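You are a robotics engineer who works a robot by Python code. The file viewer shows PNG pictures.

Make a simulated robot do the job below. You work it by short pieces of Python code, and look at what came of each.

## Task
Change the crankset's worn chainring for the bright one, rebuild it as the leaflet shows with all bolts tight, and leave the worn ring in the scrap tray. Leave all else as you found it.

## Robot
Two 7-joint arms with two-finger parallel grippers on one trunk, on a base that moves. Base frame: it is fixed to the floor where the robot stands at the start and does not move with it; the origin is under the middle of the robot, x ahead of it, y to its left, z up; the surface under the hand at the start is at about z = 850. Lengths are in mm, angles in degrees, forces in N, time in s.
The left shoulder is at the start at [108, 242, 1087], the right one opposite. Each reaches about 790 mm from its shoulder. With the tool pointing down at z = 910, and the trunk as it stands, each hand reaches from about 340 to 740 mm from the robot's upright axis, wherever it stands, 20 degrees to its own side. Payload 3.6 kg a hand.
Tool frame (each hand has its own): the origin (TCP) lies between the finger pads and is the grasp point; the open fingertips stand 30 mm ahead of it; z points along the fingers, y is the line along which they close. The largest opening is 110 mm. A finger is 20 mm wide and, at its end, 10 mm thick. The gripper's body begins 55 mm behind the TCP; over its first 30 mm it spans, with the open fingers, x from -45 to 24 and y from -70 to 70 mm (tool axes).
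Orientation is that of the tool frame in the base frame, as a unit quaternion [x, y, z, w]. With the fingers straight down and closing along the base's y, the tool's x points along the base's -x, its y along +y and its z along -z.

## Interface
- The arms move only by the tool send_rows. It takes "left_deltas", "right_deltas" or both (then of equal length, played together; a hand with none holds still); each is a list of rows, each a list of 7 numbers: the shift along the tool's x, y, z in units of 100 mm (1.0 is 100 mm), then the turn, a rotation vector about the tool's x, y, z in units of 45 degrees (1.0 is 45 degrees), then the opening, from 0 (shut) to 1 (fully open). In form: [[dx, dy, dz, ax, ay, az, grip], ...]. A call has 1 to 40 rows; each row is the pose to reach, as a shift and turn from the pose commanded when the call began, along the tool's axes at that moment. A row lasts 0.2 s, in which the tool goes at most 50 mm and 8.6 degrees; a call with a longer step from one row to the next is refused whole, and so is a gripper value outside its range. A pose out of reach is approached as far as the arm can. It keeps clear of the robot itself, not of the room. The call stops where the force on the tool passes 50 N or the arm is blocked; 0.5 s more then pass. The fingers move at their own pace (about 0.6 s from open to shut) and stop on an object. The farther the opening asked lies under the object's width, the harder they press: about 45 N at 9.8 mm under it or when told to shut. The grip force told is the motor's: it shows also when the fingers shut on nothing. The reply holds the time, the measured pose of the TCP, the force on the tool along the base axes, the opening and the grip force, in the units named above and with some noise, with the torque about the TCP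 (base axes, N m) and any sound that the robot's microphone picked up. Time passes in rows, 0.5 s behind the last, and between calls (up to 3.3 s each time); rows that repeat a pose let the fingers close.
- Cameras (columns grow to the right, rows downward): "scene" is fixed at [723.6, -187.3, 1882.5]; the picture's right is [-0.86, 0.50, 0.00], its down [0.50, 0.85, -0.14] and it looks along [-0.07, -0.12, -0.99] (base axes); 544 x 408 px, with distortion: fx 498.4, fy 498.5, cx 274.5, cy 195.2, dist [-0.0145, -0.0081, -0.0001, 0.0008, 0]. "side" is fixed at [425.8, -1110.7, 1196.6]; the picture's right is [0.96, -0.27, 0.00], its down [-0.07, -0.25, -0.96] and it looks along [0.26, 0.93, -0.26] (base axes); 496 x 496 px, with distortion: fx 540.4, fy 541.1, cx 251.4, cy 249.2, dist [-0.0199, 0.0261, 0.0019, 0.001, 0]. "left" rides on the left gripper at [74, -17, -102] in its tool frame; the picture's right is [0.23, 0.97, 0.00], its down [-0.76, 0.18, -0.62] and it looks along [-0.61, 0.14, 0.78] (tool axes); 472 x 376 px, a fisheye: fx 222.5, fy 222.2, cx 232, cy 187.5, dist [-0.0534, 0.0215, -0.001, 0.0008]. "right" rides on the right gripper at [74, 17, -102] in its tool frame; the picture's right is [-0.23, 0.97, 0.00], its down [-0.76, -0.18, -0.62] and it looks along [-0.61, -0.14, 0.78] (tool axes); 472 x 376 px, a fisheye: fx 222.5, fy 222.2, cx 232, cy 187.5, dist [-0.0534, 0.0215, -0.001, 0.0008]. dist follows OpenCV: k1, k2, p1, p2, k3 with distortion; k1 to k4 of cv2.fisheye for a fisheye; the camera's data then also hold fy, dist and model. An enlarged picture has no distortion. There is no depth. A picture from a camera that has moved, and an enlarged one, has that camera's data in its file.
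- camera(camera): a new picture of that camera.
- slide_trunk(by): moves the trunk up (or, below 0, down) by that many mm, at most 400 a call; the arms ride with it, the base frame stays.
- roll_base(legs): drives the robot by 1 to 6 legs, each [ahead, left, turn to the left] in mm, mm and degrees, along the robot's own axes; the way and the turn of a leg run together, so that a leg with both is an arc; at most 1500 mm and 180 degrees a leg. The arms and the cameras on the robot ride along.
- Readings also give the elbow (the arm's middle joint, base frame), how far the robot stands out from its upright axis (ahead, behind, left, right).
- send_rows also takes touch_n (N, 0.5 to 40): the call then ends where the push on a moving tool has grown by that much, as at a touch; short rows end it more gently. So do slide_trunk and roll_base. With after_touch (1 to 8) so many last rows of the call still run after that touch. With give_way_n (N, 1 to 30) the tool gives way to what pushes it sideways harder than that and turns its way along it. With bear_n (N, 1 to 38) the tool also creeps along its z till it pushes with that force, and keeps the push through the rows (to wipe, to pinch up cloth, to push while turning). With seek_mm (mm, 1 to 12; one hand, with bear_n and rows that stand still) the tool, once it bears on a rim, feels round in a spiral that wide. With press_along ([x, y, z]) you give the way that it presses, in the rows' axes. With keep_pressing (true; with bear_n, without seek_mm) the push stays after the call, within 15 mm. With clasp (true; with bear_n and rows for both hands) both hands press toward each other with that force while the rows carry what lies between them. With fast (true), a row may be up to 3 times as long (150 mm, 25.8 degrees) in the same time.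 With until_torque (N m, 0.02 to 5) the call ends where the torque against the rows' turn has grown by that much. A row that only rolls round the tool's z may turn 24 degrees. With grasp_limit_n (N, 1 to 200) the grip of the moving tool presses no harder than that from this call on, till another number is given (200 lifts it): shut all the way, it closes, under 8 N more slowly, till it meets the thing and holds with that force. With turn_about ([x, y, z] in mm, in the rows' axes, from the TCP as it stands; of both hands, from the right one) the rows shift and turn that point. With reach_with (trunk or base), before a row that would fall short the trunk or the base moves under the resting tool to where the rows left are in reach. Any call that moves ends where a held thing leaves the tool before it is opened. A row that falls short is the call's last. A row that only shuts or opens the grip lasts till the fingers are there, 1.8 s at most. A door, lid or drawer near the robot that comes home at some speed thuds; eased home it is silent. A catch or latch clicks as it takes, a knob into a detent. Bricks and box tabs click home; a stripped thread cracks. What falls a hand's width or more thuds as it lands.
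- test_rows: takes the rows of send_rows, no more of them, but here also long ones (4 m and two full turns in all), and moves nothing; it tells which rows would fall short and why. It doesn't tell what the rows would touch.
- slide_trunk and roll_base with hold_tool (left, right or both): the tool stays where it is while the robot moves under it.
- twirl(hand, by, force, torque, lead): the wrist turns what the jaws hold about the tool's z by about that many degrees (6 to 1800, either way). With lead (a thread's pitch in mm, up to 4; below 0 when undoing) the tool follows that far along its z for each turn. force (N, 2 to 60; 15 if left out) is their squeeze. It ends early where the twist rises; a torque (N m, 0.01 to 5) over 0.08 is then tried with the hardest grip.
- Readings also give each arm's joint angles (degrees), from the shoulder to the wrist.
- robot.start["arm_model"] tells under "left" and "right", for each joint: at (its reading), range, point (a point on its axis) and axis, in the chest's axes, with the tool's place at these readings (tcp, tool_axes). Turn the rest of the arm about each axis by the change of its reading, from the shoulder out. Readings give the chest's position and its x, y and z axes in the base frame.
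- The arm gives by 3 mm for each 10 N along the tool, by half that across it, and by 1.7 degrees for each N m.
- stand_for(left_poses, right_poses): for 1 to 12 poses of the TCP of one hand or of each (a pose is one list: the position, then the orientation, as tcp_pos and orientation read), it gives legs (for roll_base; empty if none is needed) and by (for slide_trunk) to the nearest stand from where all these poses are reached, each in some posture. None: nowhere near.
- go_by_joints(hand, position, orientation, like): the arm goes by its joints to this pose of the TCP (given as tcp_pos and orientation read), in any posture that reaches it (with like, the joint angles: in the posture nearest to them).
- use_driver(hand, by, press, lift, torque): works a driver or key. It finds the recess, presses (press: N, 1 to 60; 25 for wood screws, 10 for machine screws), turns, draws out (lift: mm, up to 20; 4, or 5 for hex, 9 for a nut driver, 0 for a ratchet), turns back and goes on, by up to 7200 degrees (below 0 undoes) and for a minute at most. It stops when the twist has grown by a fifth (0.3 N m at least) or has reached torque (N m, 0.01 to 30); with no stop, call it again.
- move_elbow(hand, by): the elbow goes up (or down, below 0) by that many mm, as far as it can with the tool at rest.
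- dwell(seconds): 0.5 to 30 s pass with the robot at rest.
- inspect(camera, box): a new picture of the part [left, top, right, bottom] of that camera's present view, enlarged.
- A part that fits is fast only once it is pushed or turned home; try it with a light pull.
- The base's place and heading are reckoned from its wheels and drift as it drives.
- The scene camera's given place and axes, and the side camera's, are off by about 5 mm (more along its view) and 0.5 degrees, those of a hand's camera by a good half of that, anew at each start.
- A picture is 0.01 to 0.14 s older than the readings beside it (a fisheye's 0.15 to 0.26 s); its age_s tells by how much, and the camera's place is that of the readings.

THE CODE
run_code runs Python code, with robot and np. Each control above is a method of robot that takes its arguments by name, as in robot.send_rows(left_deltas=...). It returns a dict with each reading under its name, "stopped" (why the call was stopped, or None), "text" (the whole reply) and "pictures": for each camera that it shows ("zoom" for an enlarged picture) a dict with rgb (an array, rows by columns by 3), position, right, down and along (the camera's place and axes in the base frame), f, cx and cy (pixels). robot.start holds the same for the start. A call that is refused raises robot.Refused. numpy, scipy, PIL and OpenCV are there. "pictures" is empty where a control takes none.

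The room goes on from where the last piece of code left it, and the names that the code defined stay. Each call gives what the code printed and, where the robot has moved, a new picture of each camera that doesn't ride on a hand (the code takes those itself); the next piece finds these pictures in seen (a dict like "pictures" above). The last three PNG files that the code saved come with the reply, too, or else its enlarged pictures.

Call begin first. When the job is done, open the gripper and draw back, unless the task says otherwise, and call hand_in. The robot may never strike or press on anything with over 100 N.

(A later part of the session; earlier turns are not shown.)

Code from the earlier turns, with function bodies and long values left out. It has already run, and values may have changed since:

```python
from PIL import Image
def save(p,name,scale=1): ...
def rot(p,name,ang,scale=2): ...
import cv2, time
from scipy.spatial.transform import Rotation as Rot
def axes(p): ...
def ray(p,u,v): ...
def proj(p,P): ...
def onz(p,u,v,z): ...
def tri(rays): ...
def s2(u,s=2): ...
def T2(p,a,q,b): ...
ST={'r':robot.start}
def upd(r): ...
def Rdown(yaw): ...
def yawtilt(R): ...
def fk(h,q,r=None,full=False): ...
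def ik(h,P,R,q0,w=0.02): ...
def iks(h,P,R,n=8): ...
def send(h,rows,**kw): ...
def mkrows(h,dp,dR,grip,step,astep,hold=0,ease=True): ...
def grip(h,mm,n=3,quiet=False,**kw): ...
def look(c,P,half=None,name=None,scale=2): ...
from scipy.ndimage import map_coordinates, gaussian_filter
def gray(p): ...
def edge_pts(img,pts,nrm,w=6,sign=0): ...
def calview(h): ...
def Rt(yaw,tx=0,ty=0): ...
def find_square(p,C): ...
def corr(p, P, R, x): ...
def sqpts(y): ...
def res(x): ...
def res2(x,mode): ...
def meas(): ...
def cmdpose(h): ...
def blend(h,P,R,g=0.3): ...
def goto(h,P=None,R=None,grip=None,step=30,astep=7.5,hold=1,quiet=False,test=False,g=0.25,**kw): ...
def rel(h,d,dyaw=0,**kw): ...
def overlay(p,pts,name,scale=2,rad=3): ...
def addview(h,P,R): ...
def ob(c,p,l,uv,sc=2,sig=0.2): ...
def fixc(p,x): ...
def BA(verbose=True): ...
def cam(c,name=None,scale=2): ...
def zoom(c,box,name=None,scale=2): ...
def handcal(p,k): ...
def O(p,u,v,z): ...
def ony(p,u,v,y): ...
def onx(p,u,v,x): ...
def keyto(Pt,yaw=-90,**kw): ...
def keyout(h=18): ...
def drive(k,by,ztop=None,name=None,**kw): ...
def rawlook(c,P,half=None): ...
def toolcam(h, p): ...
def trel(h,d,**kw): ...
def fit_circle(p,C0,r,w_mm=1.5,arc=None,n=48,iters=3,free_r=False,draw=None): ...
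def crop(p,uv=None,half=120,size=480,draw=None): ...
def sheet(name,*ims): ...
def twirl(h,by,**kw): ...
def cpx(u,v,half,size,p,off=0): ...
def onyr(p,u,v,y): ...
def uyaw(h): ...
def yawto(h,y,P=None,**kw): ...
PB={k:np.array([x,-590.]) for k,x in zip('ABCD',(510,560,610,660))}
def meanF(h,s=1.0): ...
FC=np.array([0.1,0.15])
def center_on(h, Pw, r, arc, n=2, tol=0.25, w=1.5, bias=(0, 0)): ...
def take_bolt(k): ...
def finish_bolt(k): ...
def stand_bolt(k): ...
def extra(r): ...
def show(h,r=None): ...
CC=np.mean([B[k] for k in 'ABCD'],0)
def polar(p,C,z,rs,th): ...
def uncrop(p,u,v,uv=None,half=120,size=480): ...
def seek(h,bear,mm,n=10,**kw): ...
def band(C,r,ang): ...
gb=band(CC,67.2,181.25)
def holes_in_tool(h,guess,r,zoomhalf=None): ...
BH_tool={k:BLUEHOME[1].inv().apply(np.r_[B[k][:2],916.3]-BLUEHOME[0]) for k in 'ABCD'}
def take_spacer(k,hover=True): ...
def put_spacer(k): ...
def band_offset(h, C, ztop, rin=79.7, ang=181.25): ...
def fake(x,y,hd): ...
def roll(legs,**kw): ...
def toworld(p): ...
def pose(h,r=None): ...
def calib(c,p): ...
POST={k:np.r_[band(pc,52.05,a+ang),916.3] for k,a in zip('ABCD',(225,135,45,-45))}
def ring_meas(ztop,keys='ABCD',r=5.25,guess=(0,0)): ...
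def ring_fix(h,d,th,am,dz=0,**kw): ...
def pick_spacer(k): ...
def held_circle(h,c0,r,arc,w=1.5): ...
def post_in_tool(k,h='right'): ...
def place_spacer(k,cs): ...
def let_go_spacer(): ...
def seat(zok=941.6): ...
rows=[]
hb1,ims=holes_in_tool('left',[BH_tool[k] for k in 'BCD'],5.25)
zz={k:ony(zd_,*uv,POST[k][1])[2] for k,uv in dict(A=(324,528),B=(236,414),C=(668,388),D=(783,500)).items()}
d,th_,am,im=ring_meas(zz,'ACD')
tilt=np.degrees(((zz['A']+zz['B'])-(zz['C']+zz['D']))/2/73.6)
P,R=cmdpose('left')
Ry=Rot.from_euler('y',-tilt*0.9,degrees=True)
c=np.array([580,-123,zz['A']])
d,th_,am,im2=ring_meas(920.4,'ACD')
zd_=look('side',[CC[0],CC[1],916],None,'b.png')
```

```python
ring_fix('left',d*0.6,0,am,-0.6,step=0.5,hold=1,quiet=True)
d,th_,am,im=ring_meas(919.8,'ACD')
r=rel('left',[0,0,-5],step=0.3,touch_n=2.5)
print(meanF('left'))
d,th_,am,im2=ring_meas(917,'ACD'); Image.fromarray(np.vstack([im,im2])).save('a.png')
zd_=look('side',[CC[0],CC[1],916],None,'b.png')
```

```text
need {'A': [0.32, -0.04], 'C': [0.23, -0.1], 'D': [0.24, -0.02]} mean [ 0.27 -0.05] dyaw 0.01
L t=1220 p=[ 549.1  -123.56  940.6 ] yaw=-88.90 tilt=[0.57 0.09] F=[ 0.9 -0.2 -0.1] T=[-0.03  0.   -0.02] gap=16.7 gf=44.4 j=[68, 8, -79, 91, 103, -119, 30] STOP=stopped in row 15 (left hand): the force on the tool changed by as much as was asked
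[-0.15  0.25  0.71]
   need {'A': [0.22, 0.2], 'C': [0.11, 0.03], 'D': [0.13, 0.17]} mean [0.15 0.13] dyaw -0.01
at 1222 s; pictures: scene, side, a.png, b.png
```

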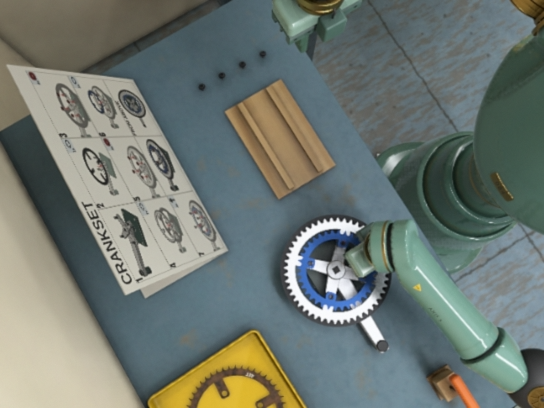

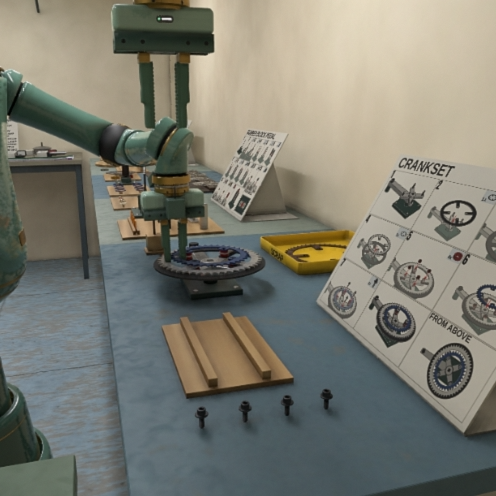

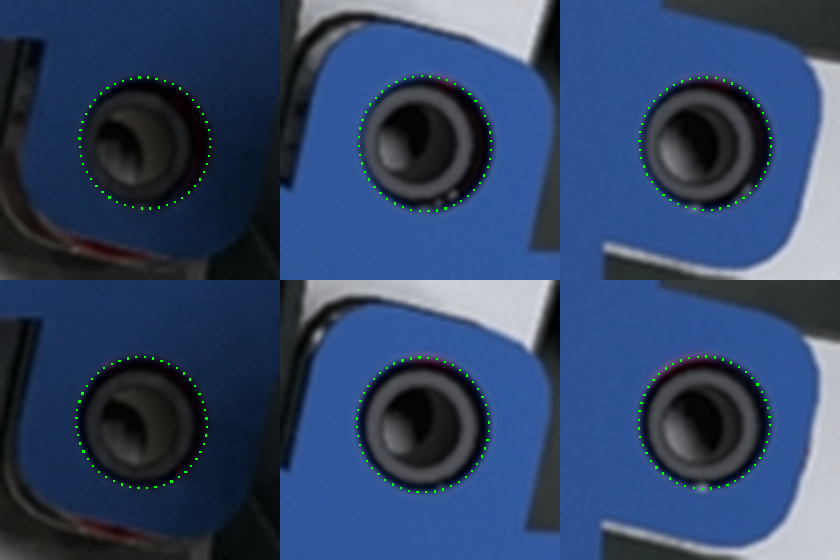

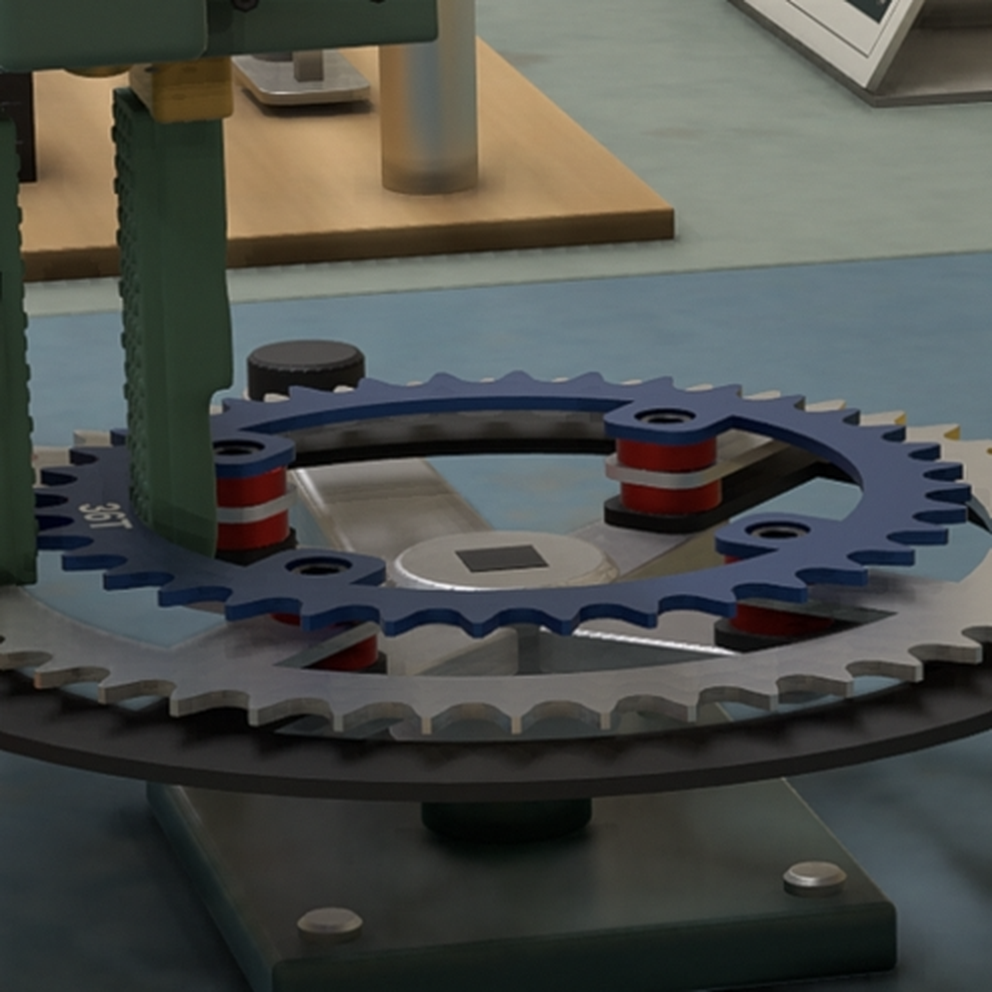

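```python
grip('left',29,5)
rel('left',[0,0,15],step=3,quiet=True); rel('left',[0,0,80],quiet=True)
goto('left',[540,176,1100],-88.5,quiet=True)
zd_=look('side',[CC[0],CC[1],916],None,'b.png')
BS={}; ims=[]
for k in 'ABCD':
    p=look('scene',[*PB[k],867]); g=gaussian_filter(gray(p),1); uv=proj(p,[*PB[k],867]); dr=[]
    best=None; th=np.linspace(0,2*np.pi,40,endpoint=False); U=np.c_[np.cos(th),np.sin(th),0*th]; im=gaussian_filter(p['rgb'].astype(float),(0.8,0.8,0)); bl=im[...,2]-im[...,0]
    def samp(c,r): uv=proj(p,c+r*U); return map_coordinates(bl,[uv[:,1],uv[:,0]],order=1)
    for dx in np.arange(-5,5.01,0.25):
        for dy in np.arange(-5,5.01,0.25):
            c=np.array([PB[k][0]+dx,PB[k][1]+dy,866.6]); s=np.mean(samp(c,8.1)-samp(c,6.9))
            if best is None or s>best[0]: best=(s,c)
    BS[k]=best[1]; print(k,best); ims.append(crop(p,uv,half=50,size=300,draw=[proj(p,best[1]+7.5*U)]))
sheet('a.png',*ims)
```

```text
L t=1223 p=[ 548.9  -123.36  940.3 ] yaw=-88.90 tilt=[0.65 0.01] F=[ 0.1 -0.1  0.8] T=[ 0.    0.02 -0.02] gap=28.8 gf=0.0 j=[68, 8, -79, 91, 103, -119, 30]
A (np.float64(13.115619327707893), array([ 513.25, -590.25,  866.6 ]))
B (np.float64(10.652698228451102), array([ 562.5, -591.5,  866.6]))
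C (np.float64(12.009011438567697), array([ 612.5, -592. ,  866.6]))
D (np.float64(12.433894493666813), array([ 661.75, -591.  ,  866.6 ]))
at 1229 s; pictures: scene, side, b.png, a.png
```

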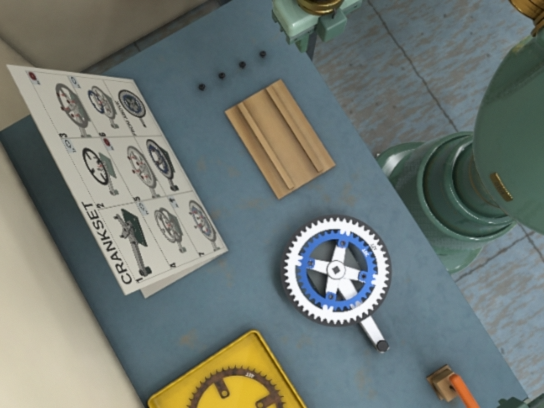

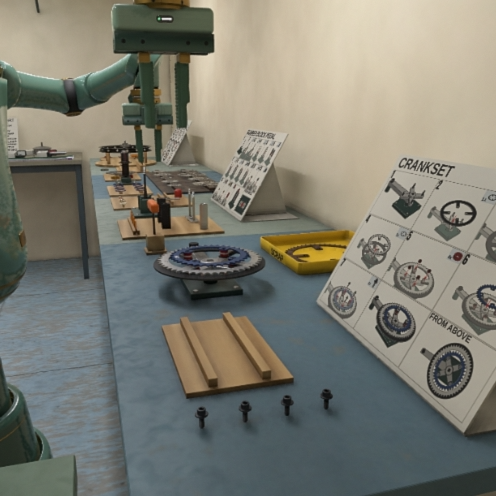

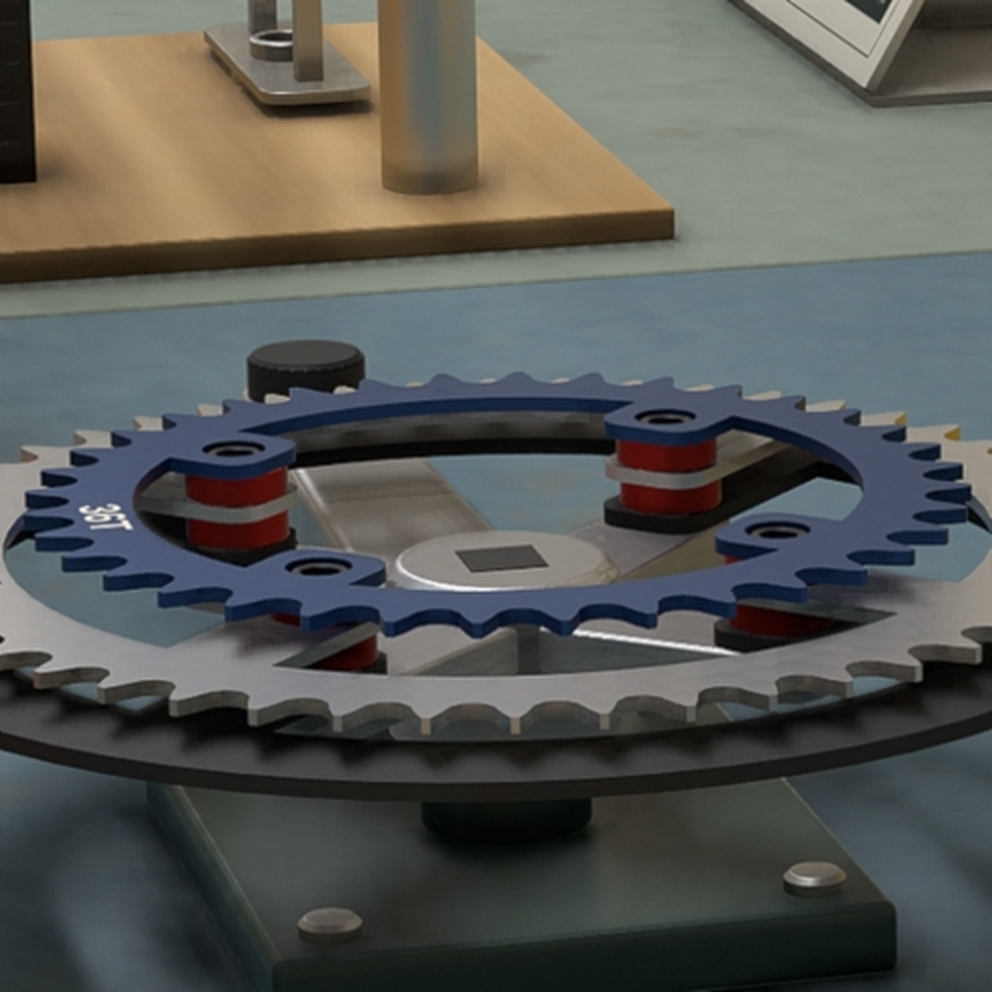

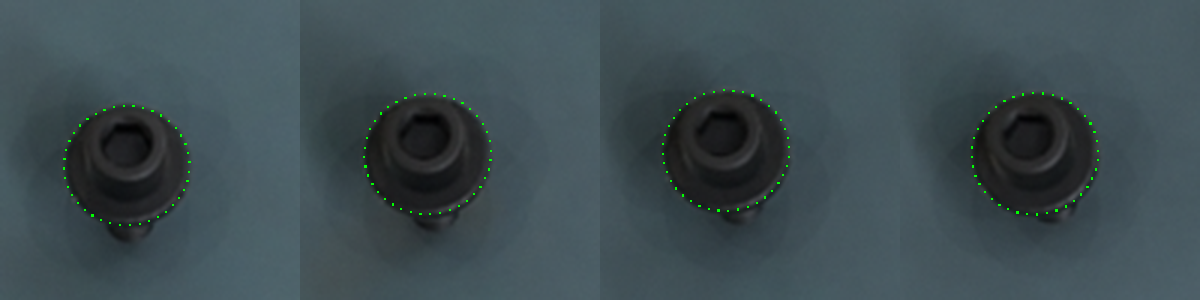

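```python
def flange_in_tool(Pw):
    P,R=cmdpose('right'); bt=toolcam('right',look('right',Pw)); g=R.inv().apply(Pw-P)
    im=gaussian_filter(bt['rgb'].astype(float),(0.8,0.8,0)); bl=im[...,2]-im[...,0]; th=np.radians(np.r_[np.linspace(-115,-30,16),np.linspace(30,115,16)]+13); U=np.c_[np.cos(th),np.sin(th),0*th]; best=None
    def samp(c,r): uv=proj(bt,c+r*U); return map_coordinates(bl,[uv[:,1],uv[:,0]],order=1)
    for dx in np.arange(-4,4.01,0.33):
        for dy in np.arange(-4,4.01,0.33):
            c=g+[dx,dy,0]; s=np.mean(np.clip(samp(c,7.9)-samp(c,7.0),-15,15))
            if best is None or s>best[0]: best=(s,c)
    dr=[]; c,rr,e=fit_circle(bt,best[1],7.45,0.5,arc=[(-115,-30),(30,115)],draw=dr); return c,best[0],crop(bt,proj(bt,c),draw=dr)
def approach_bolt(k):
    Pw=np.array([BS[k][0]-1.3,BS[k][1]+0.5,866.8])
    yawto('right',90,[Pw[0],-400,990],grip=23/110,quiet=True)
    goto('right',[*Pw[:2],975],90,quiet=True)
    goto('right',[*Pw[:2],922],90,step=12,hold=2,quiet=True)
    goto('right',[*Pw[:2],909],90,step=4,hold=2,quiet=True)
    c,s,im=flange_in_tool(Pw); d=c[:2]-FC; print('off',d,round(s,1))
    if np.abs(d).max()>3.5 or s<5: return im,False
    P,R=cmdpose('right'); Pw=P+R.apply(c)
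    trel('right',[d[0],d[1],5],step=1.5,quiet=True,hold=1)
    c,s,im=flange_in_tool(Pw); d=c[:2]-FC; print('off',d,round(s,1))
    if np.abs(d).max()>2: return im,False
    trel('right',[d[0]*.7,d[1]*.7,cmdpose('right')[0][2]-898.7],step=1.2,quiet=True,hold=2)
    c,s,im=flange_in_tool(Pw); d=c[:2]-FC; print('off',d,round(s,1))
    a=look('side',Pw); show('right')
    return np.hstack([im,crop(a,half=140)]),np.abs(d).max()<1.0
im,ok=approach_bolt('D'); Image.fromarray(im).save('a.png'); print(ok)
```

```text
off [0.3  1.11] 14.4
off [0.34 0.85] 13.2
off [-0.72 -0.33] 13.1
R t=1242 p=[ 659.16 -591.35  898.5 ] yaw=90.04 tilt=[-0.08  0.24] F=[-0.2 -0.3  0. ] T=[ 0.01  0.02 -0.04] gap=23.0 gf=0.0 j=[73, 53, -83, 56, 111, -88, -62]
True
at 1242 s; pictures: scene, side, a.png
```

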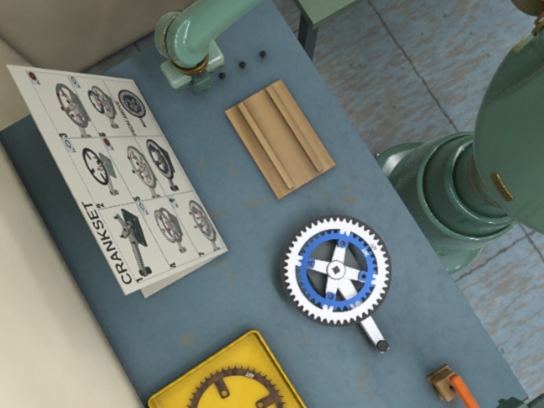

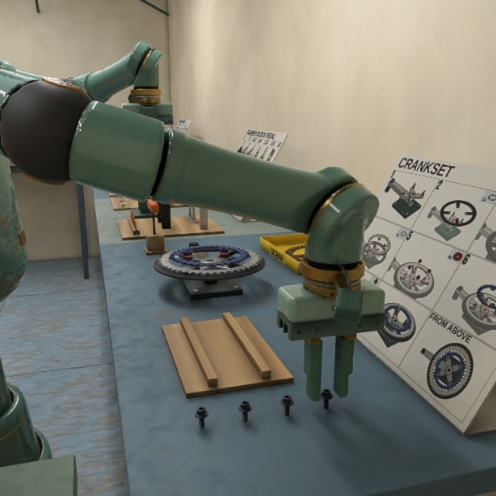

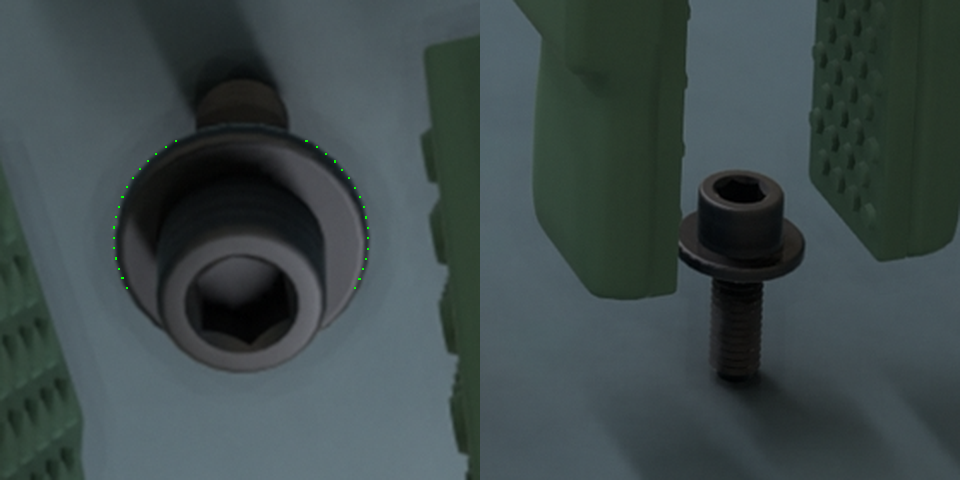

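```python
def close_on_bolt(k):
    grip('right',0,8,grasp_limit_n=5)
    grip('right',0,4,grasp_limit_n=22)
    a=look('side',[*BS[k][:2],866])
    rel('right',[0,0,10],step=2,quiet=True); rel('right',[0,0,85],quiet=True)
    return crop(a,half=140),7<ST['r']['right_finger_gap']<10.3
im,ok=close_on_bolt('D')
if ok:
    goto('right',[*POST['D'][:2],1000],90,quiet=True)
    goto('right',[*POST['D'][:2],982],90,step=5,hold=2)
    a=look('side',POST['D']+[0,0,12]); b=look('right',POST['D']+[0,0,18])
    sheet('a.png',im,crop(a,half=80),crop(b,half=130))
```

```text
R t=1244 p=[ 659.06 -591.95  898.8 ] yaw=90.12 tilt=[0.08 0.08] F=[-0.3  0.3  0.9] T=[-0.01  0.    0.02] gap=8.4 gf=19.9 j=[73, 53, -82, 56, 110, -88, -62]
R t=1245 p=[ 659.06 -591.95  898.8 ] yaw=90.12 tilt=[0.08 0.08] F=[-0.3  0.2  2.1] T=[ 0.01  0.05 -0.03] gap=8.4 gf=19.7 j=[73, 53, -82, 56, 110, -88, -62]
R t=1254 p=[ 652.77 -159.42  981.3 ] yaw=90.12 tilt=[0.08 0.08] F=[-0.3 -0.2  0.7] T=[ 0.   -0.03 -0.02] gap=8.4 gf=20.3 j=[87, 15, -92, 76, 115, -101, 3]
at 1254 s; pictures: scene, side, a.png
```

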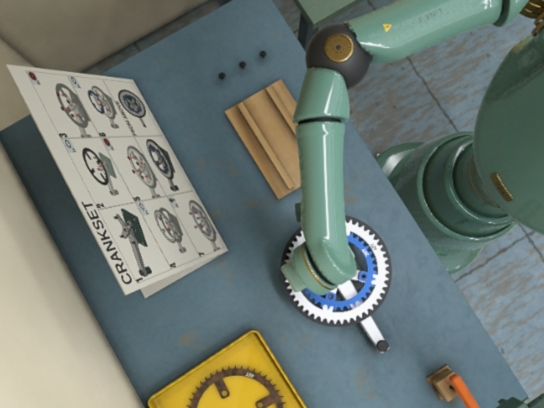

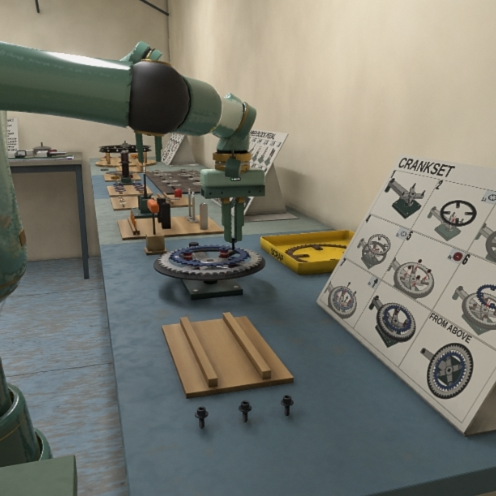

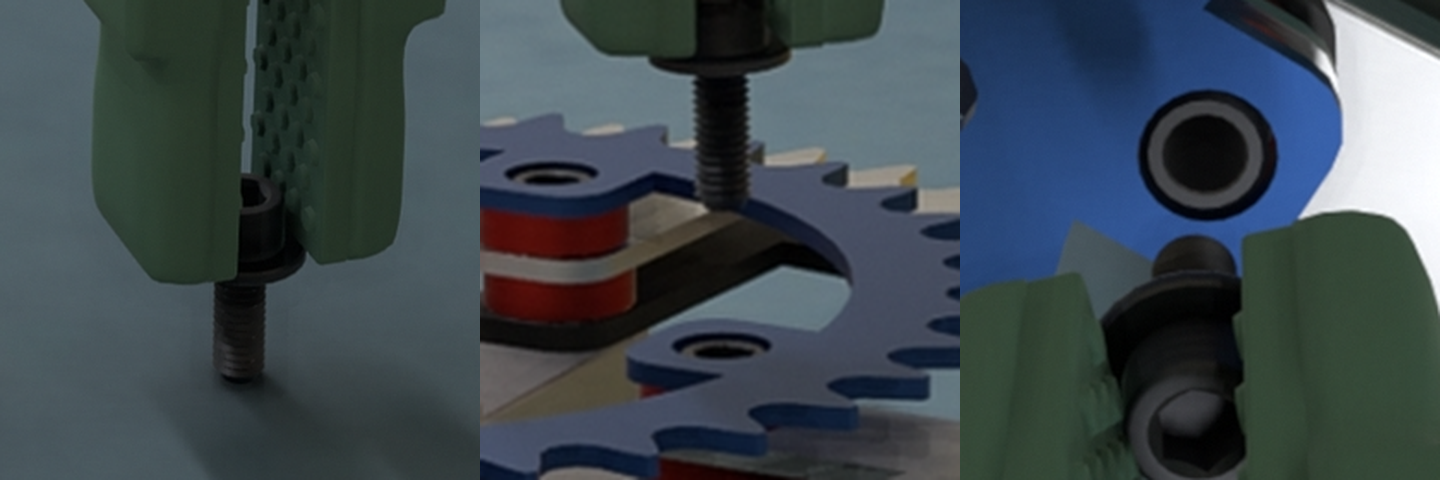

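```python
def insert_bolt(k):
    ct,e,imt=held_circle('right',[-0.3,0.15,47.6],3.0,[(-65,65)],w=1.2)
    c,s,im=post_in_tool(k); d=c[:2]-ct[:2]; print('tip',ct,round(e,2),'post',c,round(s,2),'d',d)
    if np.abs(d).max()>3.5 or s<0.1: return np.hstack([imt,im]),False
    trel('right',[d[0],d[1],5],step=1.5,quiet=True,hold=1)
    c,s,im=post_in_tool(k); d=c[:2]-ct[:2]; print('post',c,round(s,2),'d',d)
    if s<0.2 or np.abs(d).max()>2: d=d*0
    trel('right',[d[0]*.7,d[1]*.7,cmdpose('right')[0][2]-967],step=1.5,quiet=True,hold=2)
    a=look('side',POST[k]+[0,0,4]); b=look('right',POST[k])
    r=rel('right',[0,0,-15],step=0.5,touch_n=3,hold=0)
    a2=look('side',POST[k]+[0,0,4])
    return np.vstack([np.hstack([cv2.resize(imt,(360,360)),cv2.resize(im,(360,360)),crop(a,half=60,size=360),crop(a2,half=60,size=360)])]),True
im,ok=insert_bolt('D'); Image.fromarray(im).save('a.png')
```

```text
tip [-0.54 -0.14 47.6 ] 0.02 post [ 0.13  0.81 65.53] 0.5 d [0.67 0.94]
post [-0.39  1.03 60.53] 0.5 d [0.15 1.17]
R t=1264 p=[ 654.07 -159.53  953.9 ] yaw=90.12 tilt=[0.24 0.08] F=[ 2.6  0.6 -1.4] T=[-0.03 -0.08 -0.02] gap=8.4 gf=19.8 j=[84, 15, -92, 75, 111, -98, 1] STOP=stopped in row 29 (right hand): the force on the tool changed by as much as was asked
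at 1264 s; pictures: scene, side, a.png
```

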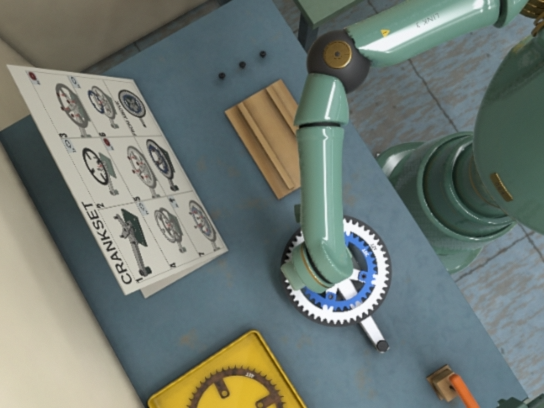

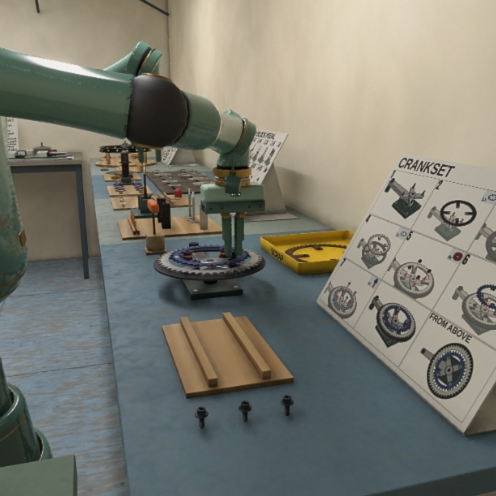

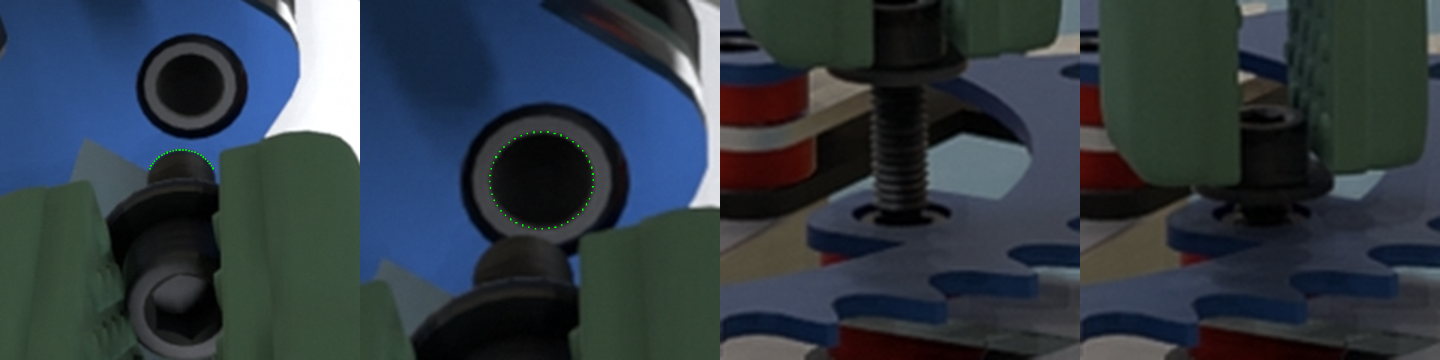

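```python
def bottom_bolt():
    for i in range(3):
        F=meanF('right',0.6); print('F',F)
        if np.abs(F[:2]).max()>1.2: rel('right',[np.clip(F[0]*0.2,-.6,.6),np.clip(F[1]*0.2,-.6,.6),0],quiet=True)
        r=rel('right',[0,0,-4],step=0.3,touch_n=2.5,hold=0)
        if r['stopped'] and pose('right')[0][2]<955 and np.abs(ST['r']['right_wrist_force'][:2]).max()<2.2: break
    print('F',meanF('right',0.6))
bottom_bolt()
a=look('side',POST['D']+[0,0,4])
twirl('right',540,force=15,lead=1)
a2=look('side',POST['D']+[0,0,4])
sheet('a.png',crop(a,half=60),crop(a2,half=60))
```

```text
F [ 2.97  0.23 -0.89]
R t=1268 p=[ 654.07 -159.53  953.9 ] yaw=90.12 tilt=[0.24 0.08] F=[ 3.  -0.4 -1.6] T=[ 0.   -0.09 -0.04] gap=8.4 gf=19.7 j=[84, 15, -92, 75, 111, -98, 1] STOP=stopped in row 9 (right hand): the force on the tool changed by as much as was asked
F [ 2.92  0.47 -1.15]
R t=1270 p=[ 653.17 -160.03  954.8 ] yaw=90.12 tilt=[ 0.08 -0.08] F=[-1.3  0.3  2.3] T=[-0.02  0.07  0.01] gap=7.6 gf=32.8 j=[84, 15, -92, 74, 111, -99, 1] STOP=stopped in row 2 (right hand): the force on the tool changed by as much as was asked
F [-2.19 -0.69  1.5 ]
   >> fingers rolled: 540.0 | strokes: 4
R t=1295 p=[ 653.88 -157.93  952.8 ] yaw=-86.07 tilt=[-0.24 -0.25] F=[-0.5 -0.2  0.5] T=[-0.01  0.01  0.01] gap=14.6 gf=0.2 j=[94, 13, -108, 74, 119, -86, 172]
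wall 16
at 1295 s; pictures: scene, side, a.png
```

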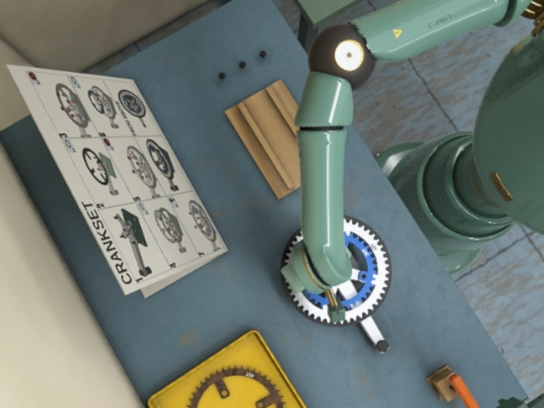

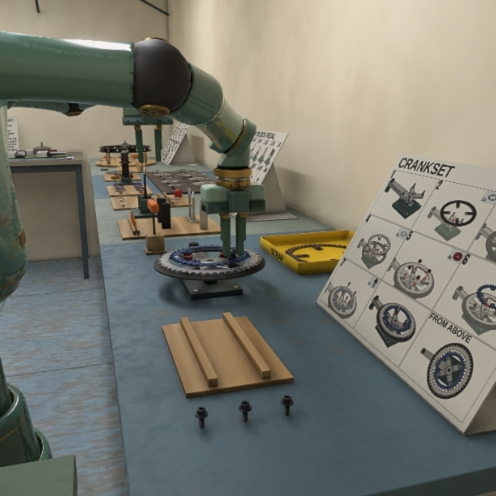

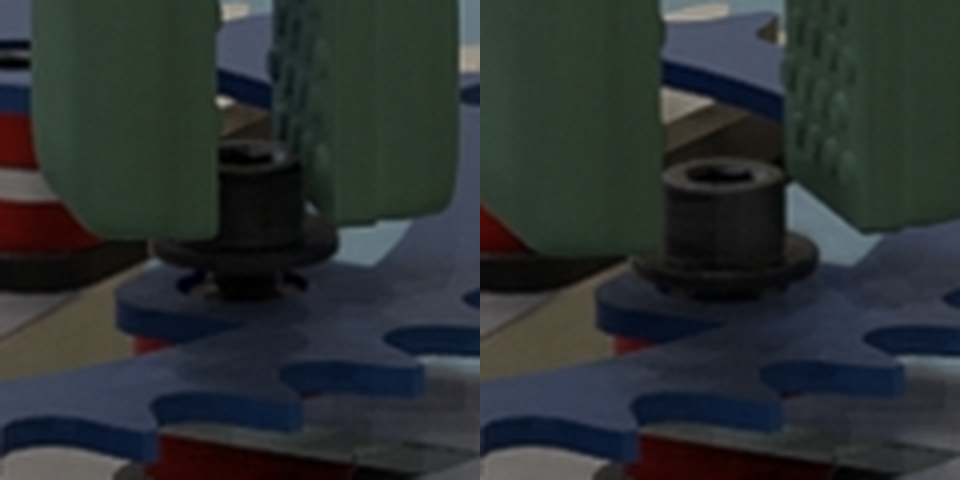

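```python
twirl('right',1260,force=15,lead=1)
a2=look('side',POST['D']+[0,0,4])
def head_z(a,k,u,v,half=60,size=480): return onyr(a,*uncrop(a,u,v,half=half,size=size),POST[k][1])
print(head_z(a,'D',243,156))
sheet('a.png',crop(a2,half=60))
```

```text
>> fingers rolled: 964.0 | strokes: 8
R t=1363 p=[ 654.58 -157.63  953.3 ] yaw=89.23 tilt=[-0.08 -0.4 ] F=[ 0.4 -0.1 -0.3] T=[0.02 0.   0.03] gap=14.7 gf=0.0 j=[78, 14, -82, 74, 107, -109, 5]
wall 55
[ 654.67 -158.73  927.43]
at 1363 s; pictures: scene, side, a.png
```

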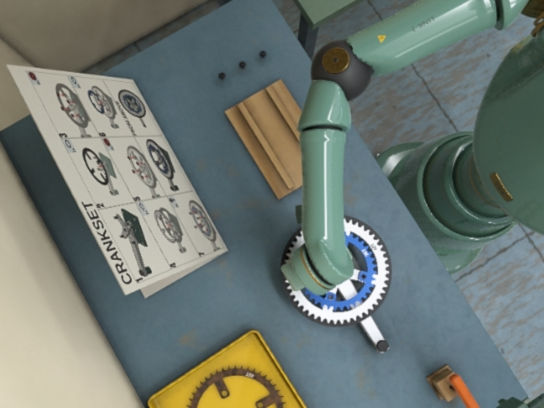

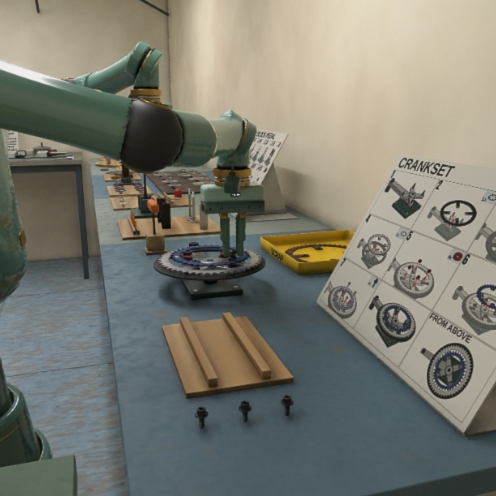

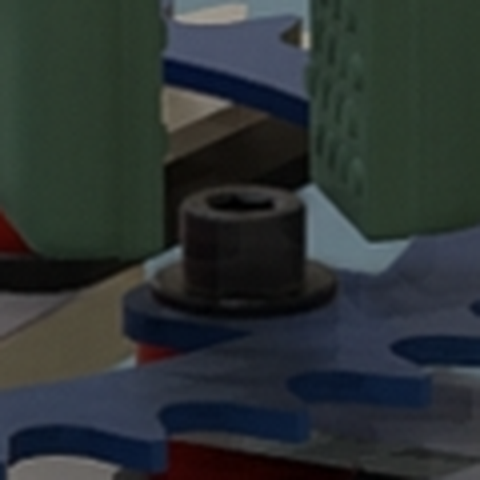

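```python
print(head_z(a2,'D',243,202))
def leave():
    grip('right',22,3,quiet=True); rel('right',[0,0,15],step=4,quiet=True); rel('right',[0,0,25],quiet=True)
def do_bolt(src,k):
    im,ok=approach_bolt(src); Image.fromarray(im).save('a.png')
    if not ok: print('approach off'); return False
    im1,ok=close_on_bolt(src); sheet('a.png',im,im1)
    if not ok: print('no bolt'); return False
    goto('right',[*POST[k][:2],1000],90,quiet=True)
    goto('right',[*POST[k][:2],982],90,step=5,hold=2,quiet=True)
    im,ok=insert_bolt(k); Image.fromarray(im).save('b.png')
    return ok
leave()
ok=do_bolt('C','B')
```

```text
[ 654.63 -158.73  923.72]
off [-1.22  0.24] 13.8
off [ 0.62 -0.15] 14.3
off [-0.41 -0.56] 12.4
R t=1378 p=[ 610.97 -590.58  899.7 ] yaw=89.80 tilt=[ 0.16 -0.  ] F=[-0.2 -0.1  0.2] T=[ 0.01 -0.04  0.01] gap=22.7 gf=0.1 j=[61, 63, -68, 74, 105, -91, -53]
R t=1381 p=[ 610.97 -590.58  899.5 ] yaw=90.12 tilt=[-0.08  0.08] F=[0.3 0.3 0.8] T=[ 0.03 -0.01 -0.01] gap=8.3 gf=24.3 j=[61, 63, -68, 74, 105, -91, -54]
R t=1382 p=[ 610.87 -590.68  899.5 ] yaw=90.12 tilt=[-0.16  0.  ] F=[0.3 0.8 0.7] T=[0.05 0.   0.02] gap=8.3 gf=24.2 j=[61, 63, -68, 74, 105, -91, -54]
tip [-0.52 -0.18 47.6 ] 0.07 post [-0.28 -0.15 65.6 ] 0.5 d [0.25 0.03]
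post [-0.36 -0.24 60.6 ] 0.5 d [ 0.16 -0.06]
R t=1402 p=[578.92 -87.77 952.4 ] yaw=90.12 tilt=[-0.08 -0.08] F=[ 2.2 -1.1  1. ] T=[-0.02 -0.06 -0.03] gap=8.3 gf=24.5 j=[78, 9, -87, 86, 108, -108, 21] STOP=stopped in row 30 (right hand): the force on the tool changed by as much as was asked
at 1402 s; pictures: scene, side, a.png, b.png
```

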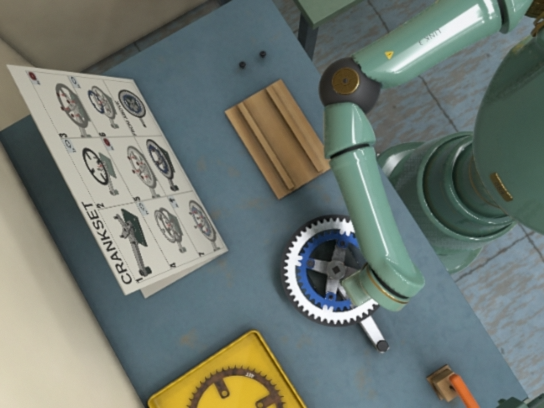

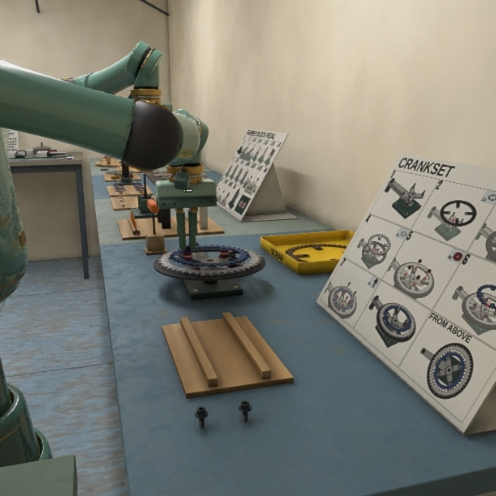

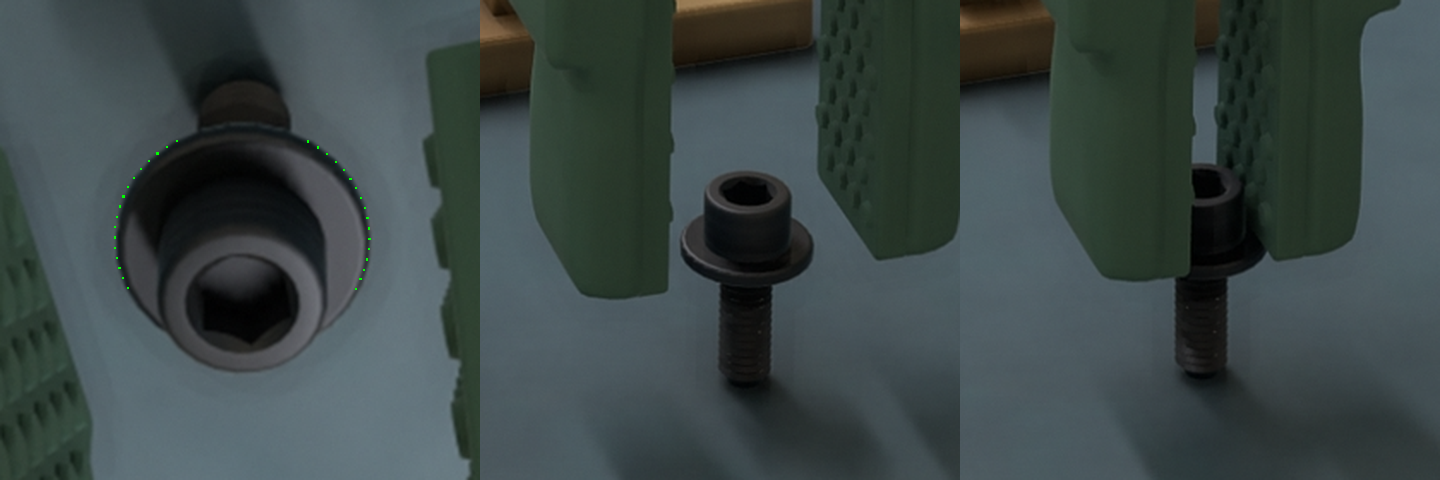

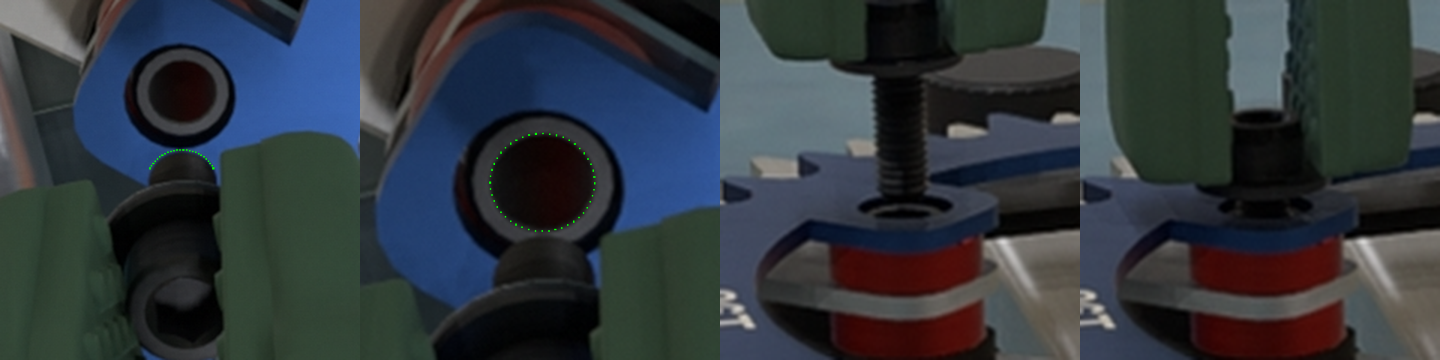

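```python
def run_in(k):
    F=meanF('right',0.6); print('F',F)
    if np.abs(F[:2]).max()>1.5: rel('right',[np.clip(F[0]*0.15,-.5,.5),np.clip(F[1]*0.15,-.5,.5),0],quiet=True)
    a=look('side',POST[k]+[0,0,4])
    twirl('right',1300,force=15,lead=1)
    a2=look('side',POST[k]+[0,0,4]); return np.hstack([crop(a,half=60,draw=[proj(a,POST[k]+[0,0,7.4])]),crop(a2,half=60,draw=[proj(a2,POST[k]+[0,0,7.4])])])
Image.fromarray(run_in('B')).save('c.png')
leave()
ok=do_bolt('B','C')
```

```text
F [ 2.52 -1.    1.3 ]
   >> fingers rolled: 1250.0 | strokes: 8
R t=1465 p=[579.02 -86.97 949.4 ] yaw=-81.44 tilt=[-0.12  0.56] F=[-0.7 -0.3  0. ] T=[ 0.    0.01 -0.02] gap=15.5 gf=0.1 j=[109, -2, -130, 85, 128, -61, 173]
wall 48
off [ 0.25 -0.32] 13.0
off [ 0.55 -0.91] 11.4
off [-0.72  0.14] 11.1
R t=1484 p=[ 562.87 -590.91  898.5 ] yaw=90.12 tilt=[-0.32  0.  ] F=[ 0.1  0.4 -0.1] T=[-0.05  0.01  0.01] gap=22.5 gf=0.1 j=[87, 72, -110, 86, 110, -74, -54]
R t=1487 p=[ 562.97 -591.01  898.7 ] yaw=90.12 tilt=[-0.49  0.16] F=[ 0.4 -0.7  1.6] T=[-0.04  0.04  0.  ] gap=8.5 gf=26.5 j=[87, 72, -110, 86, 110, -74, -54]
R t=1488 p=[ 562.97 -591.01  898.7 ] yaw=90.12 tilt=[-0.49  0.16] F=[-0.8  0.5  1.6] T=[0.01 0.01 0.02] gap=8.5 gf=26.8 j=[87, 72, -110, 86, 110, -74, -54]
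tip [-0.6   0.55 47.6 ] 0.01 post [ 0.81  1.11 65.58] 0.5 d [1.41 0.56]
post [ 0.1   0.52 60.58] 0.5 d [ 0.69 -0.03]
R t=1508 p=[652.62 -87.22 954.7 ] yaw=89.96 tilt=[-0.24  0.24] F=[-0.4  3.1 -0.6] T=[ 0.09 -0.01 -0.02] gap=8.5 gf=26.3 j=[93, 1, -107, 63, 121, -87, -2] STOP=stopped in row 30 (right hand): the force on the tool changed by as much as was asked
at 1508 s; pictures: scene, side, c.png, a.png, b.png
```

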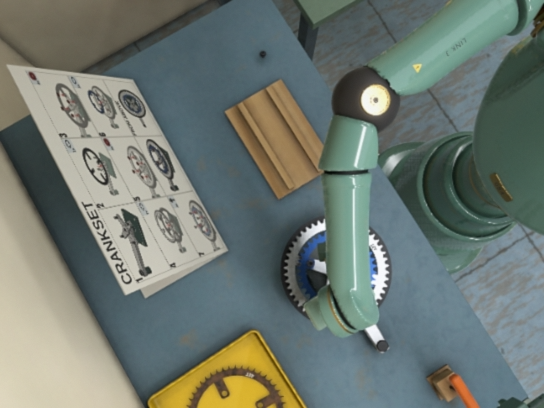

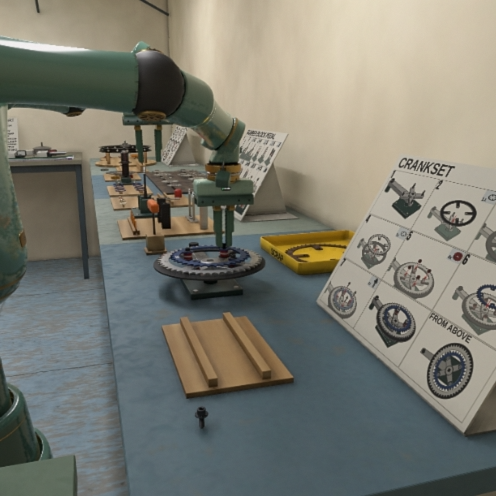

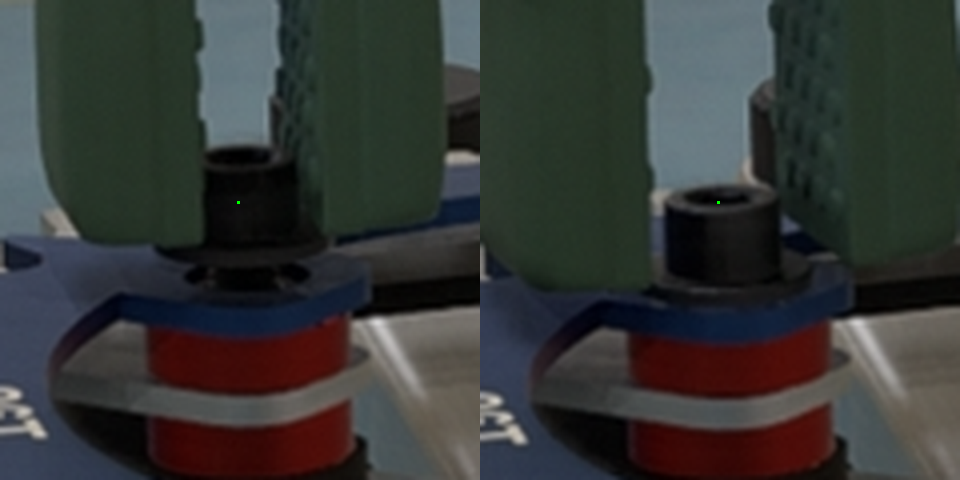

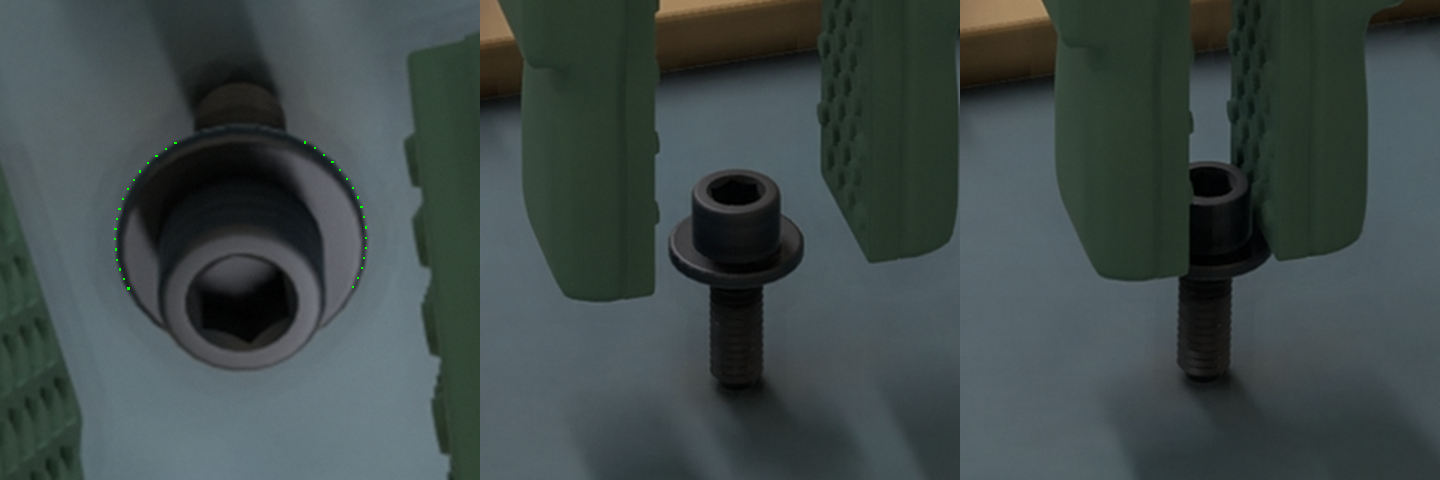

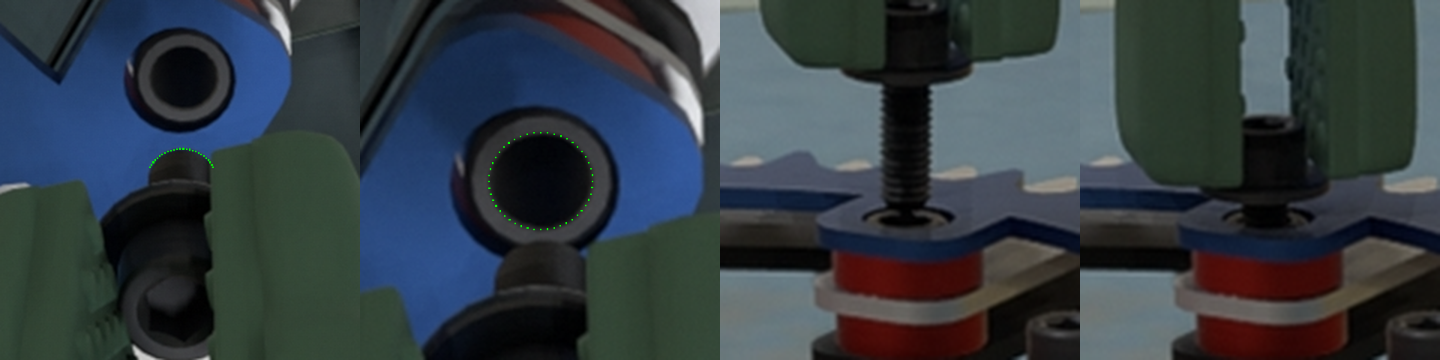

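```python
Image.fromarray(run_in('C')).save('c.png')
leave()
ok=do_bolt('A','A')
```

```text
F [ 0.22  2.23 -1.03]
   >> fingers rolled: 1250.0 | strokes: 8
R t=1573 p=[653.23 -86.23 953.7 ] yaw=-80.22 tilt=[-0.04  0.48] F=[-1.  -0.7  0. ] T=[-0.01 -0.04  0.01] gap=15.7 gf=0.0 j=[85, 2, -93, 63, 112, -98, 172]
wall 41
off [-0.32 -1.16] 14.6
off [0.38 0.77] 14.0
off [-0.65  0.66] 12.1
R t=1592 p=[ 512.57 -589.94  898.8 ] yaw=90.04 tilt=[-0.08 -0.4 ] F=[-0.8  0.6  0.6] T=[-0.02 -0.02  0.01] gap=23.0 gf=0.0 j=[58, 81, -77, 98, 103, -80, -48]
R t=1595 p=[ 512.17 -590.44  899.1 ] yaw=90.12 tilt=[ 0.16 -0.  ] F=[ 0.1  0.8 -0.1] T=[0.   0.   0.01] gap=8.6 gf=14.6 j=[58, 81, -77, 98, 103, -79, -49]
R t=1596 p=[ 512.07 -590.04  899.2 ] yaw=90.12 tilt=[ 0.16 -0.  ] F=[-0.1  0.2  0.4] T=[-0.04  0.    0.02] gap=8.4 gf=32.4 j=[58, 81, -77, 98, 103, -79, -49]
tip [-0.4   0.34 47.6 ] 0.01 post [ 0.1   1.34 65.95] 0.5 d [0.5 1. ]
post [ 0.02 -0.73 60.95] 0.5 d [ 0.42 -1.07]
R t=1615 p=[ 581.37 -160.68  952.9 ] yaw=90.12 tilt=[0.16 0.16] F=[-1.4  0.3  1.4] T=[ 0.02  0.03 -0.03] gap=8.4 gf=31.7 j=[76, 21, -85, 96, 107, -109, 19] STOP=stopped in row 31 (right hand): the force on the tool changed by as much as was asked
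at 1615 s; pictures: scene, side, c.png, a.png, b.png
```

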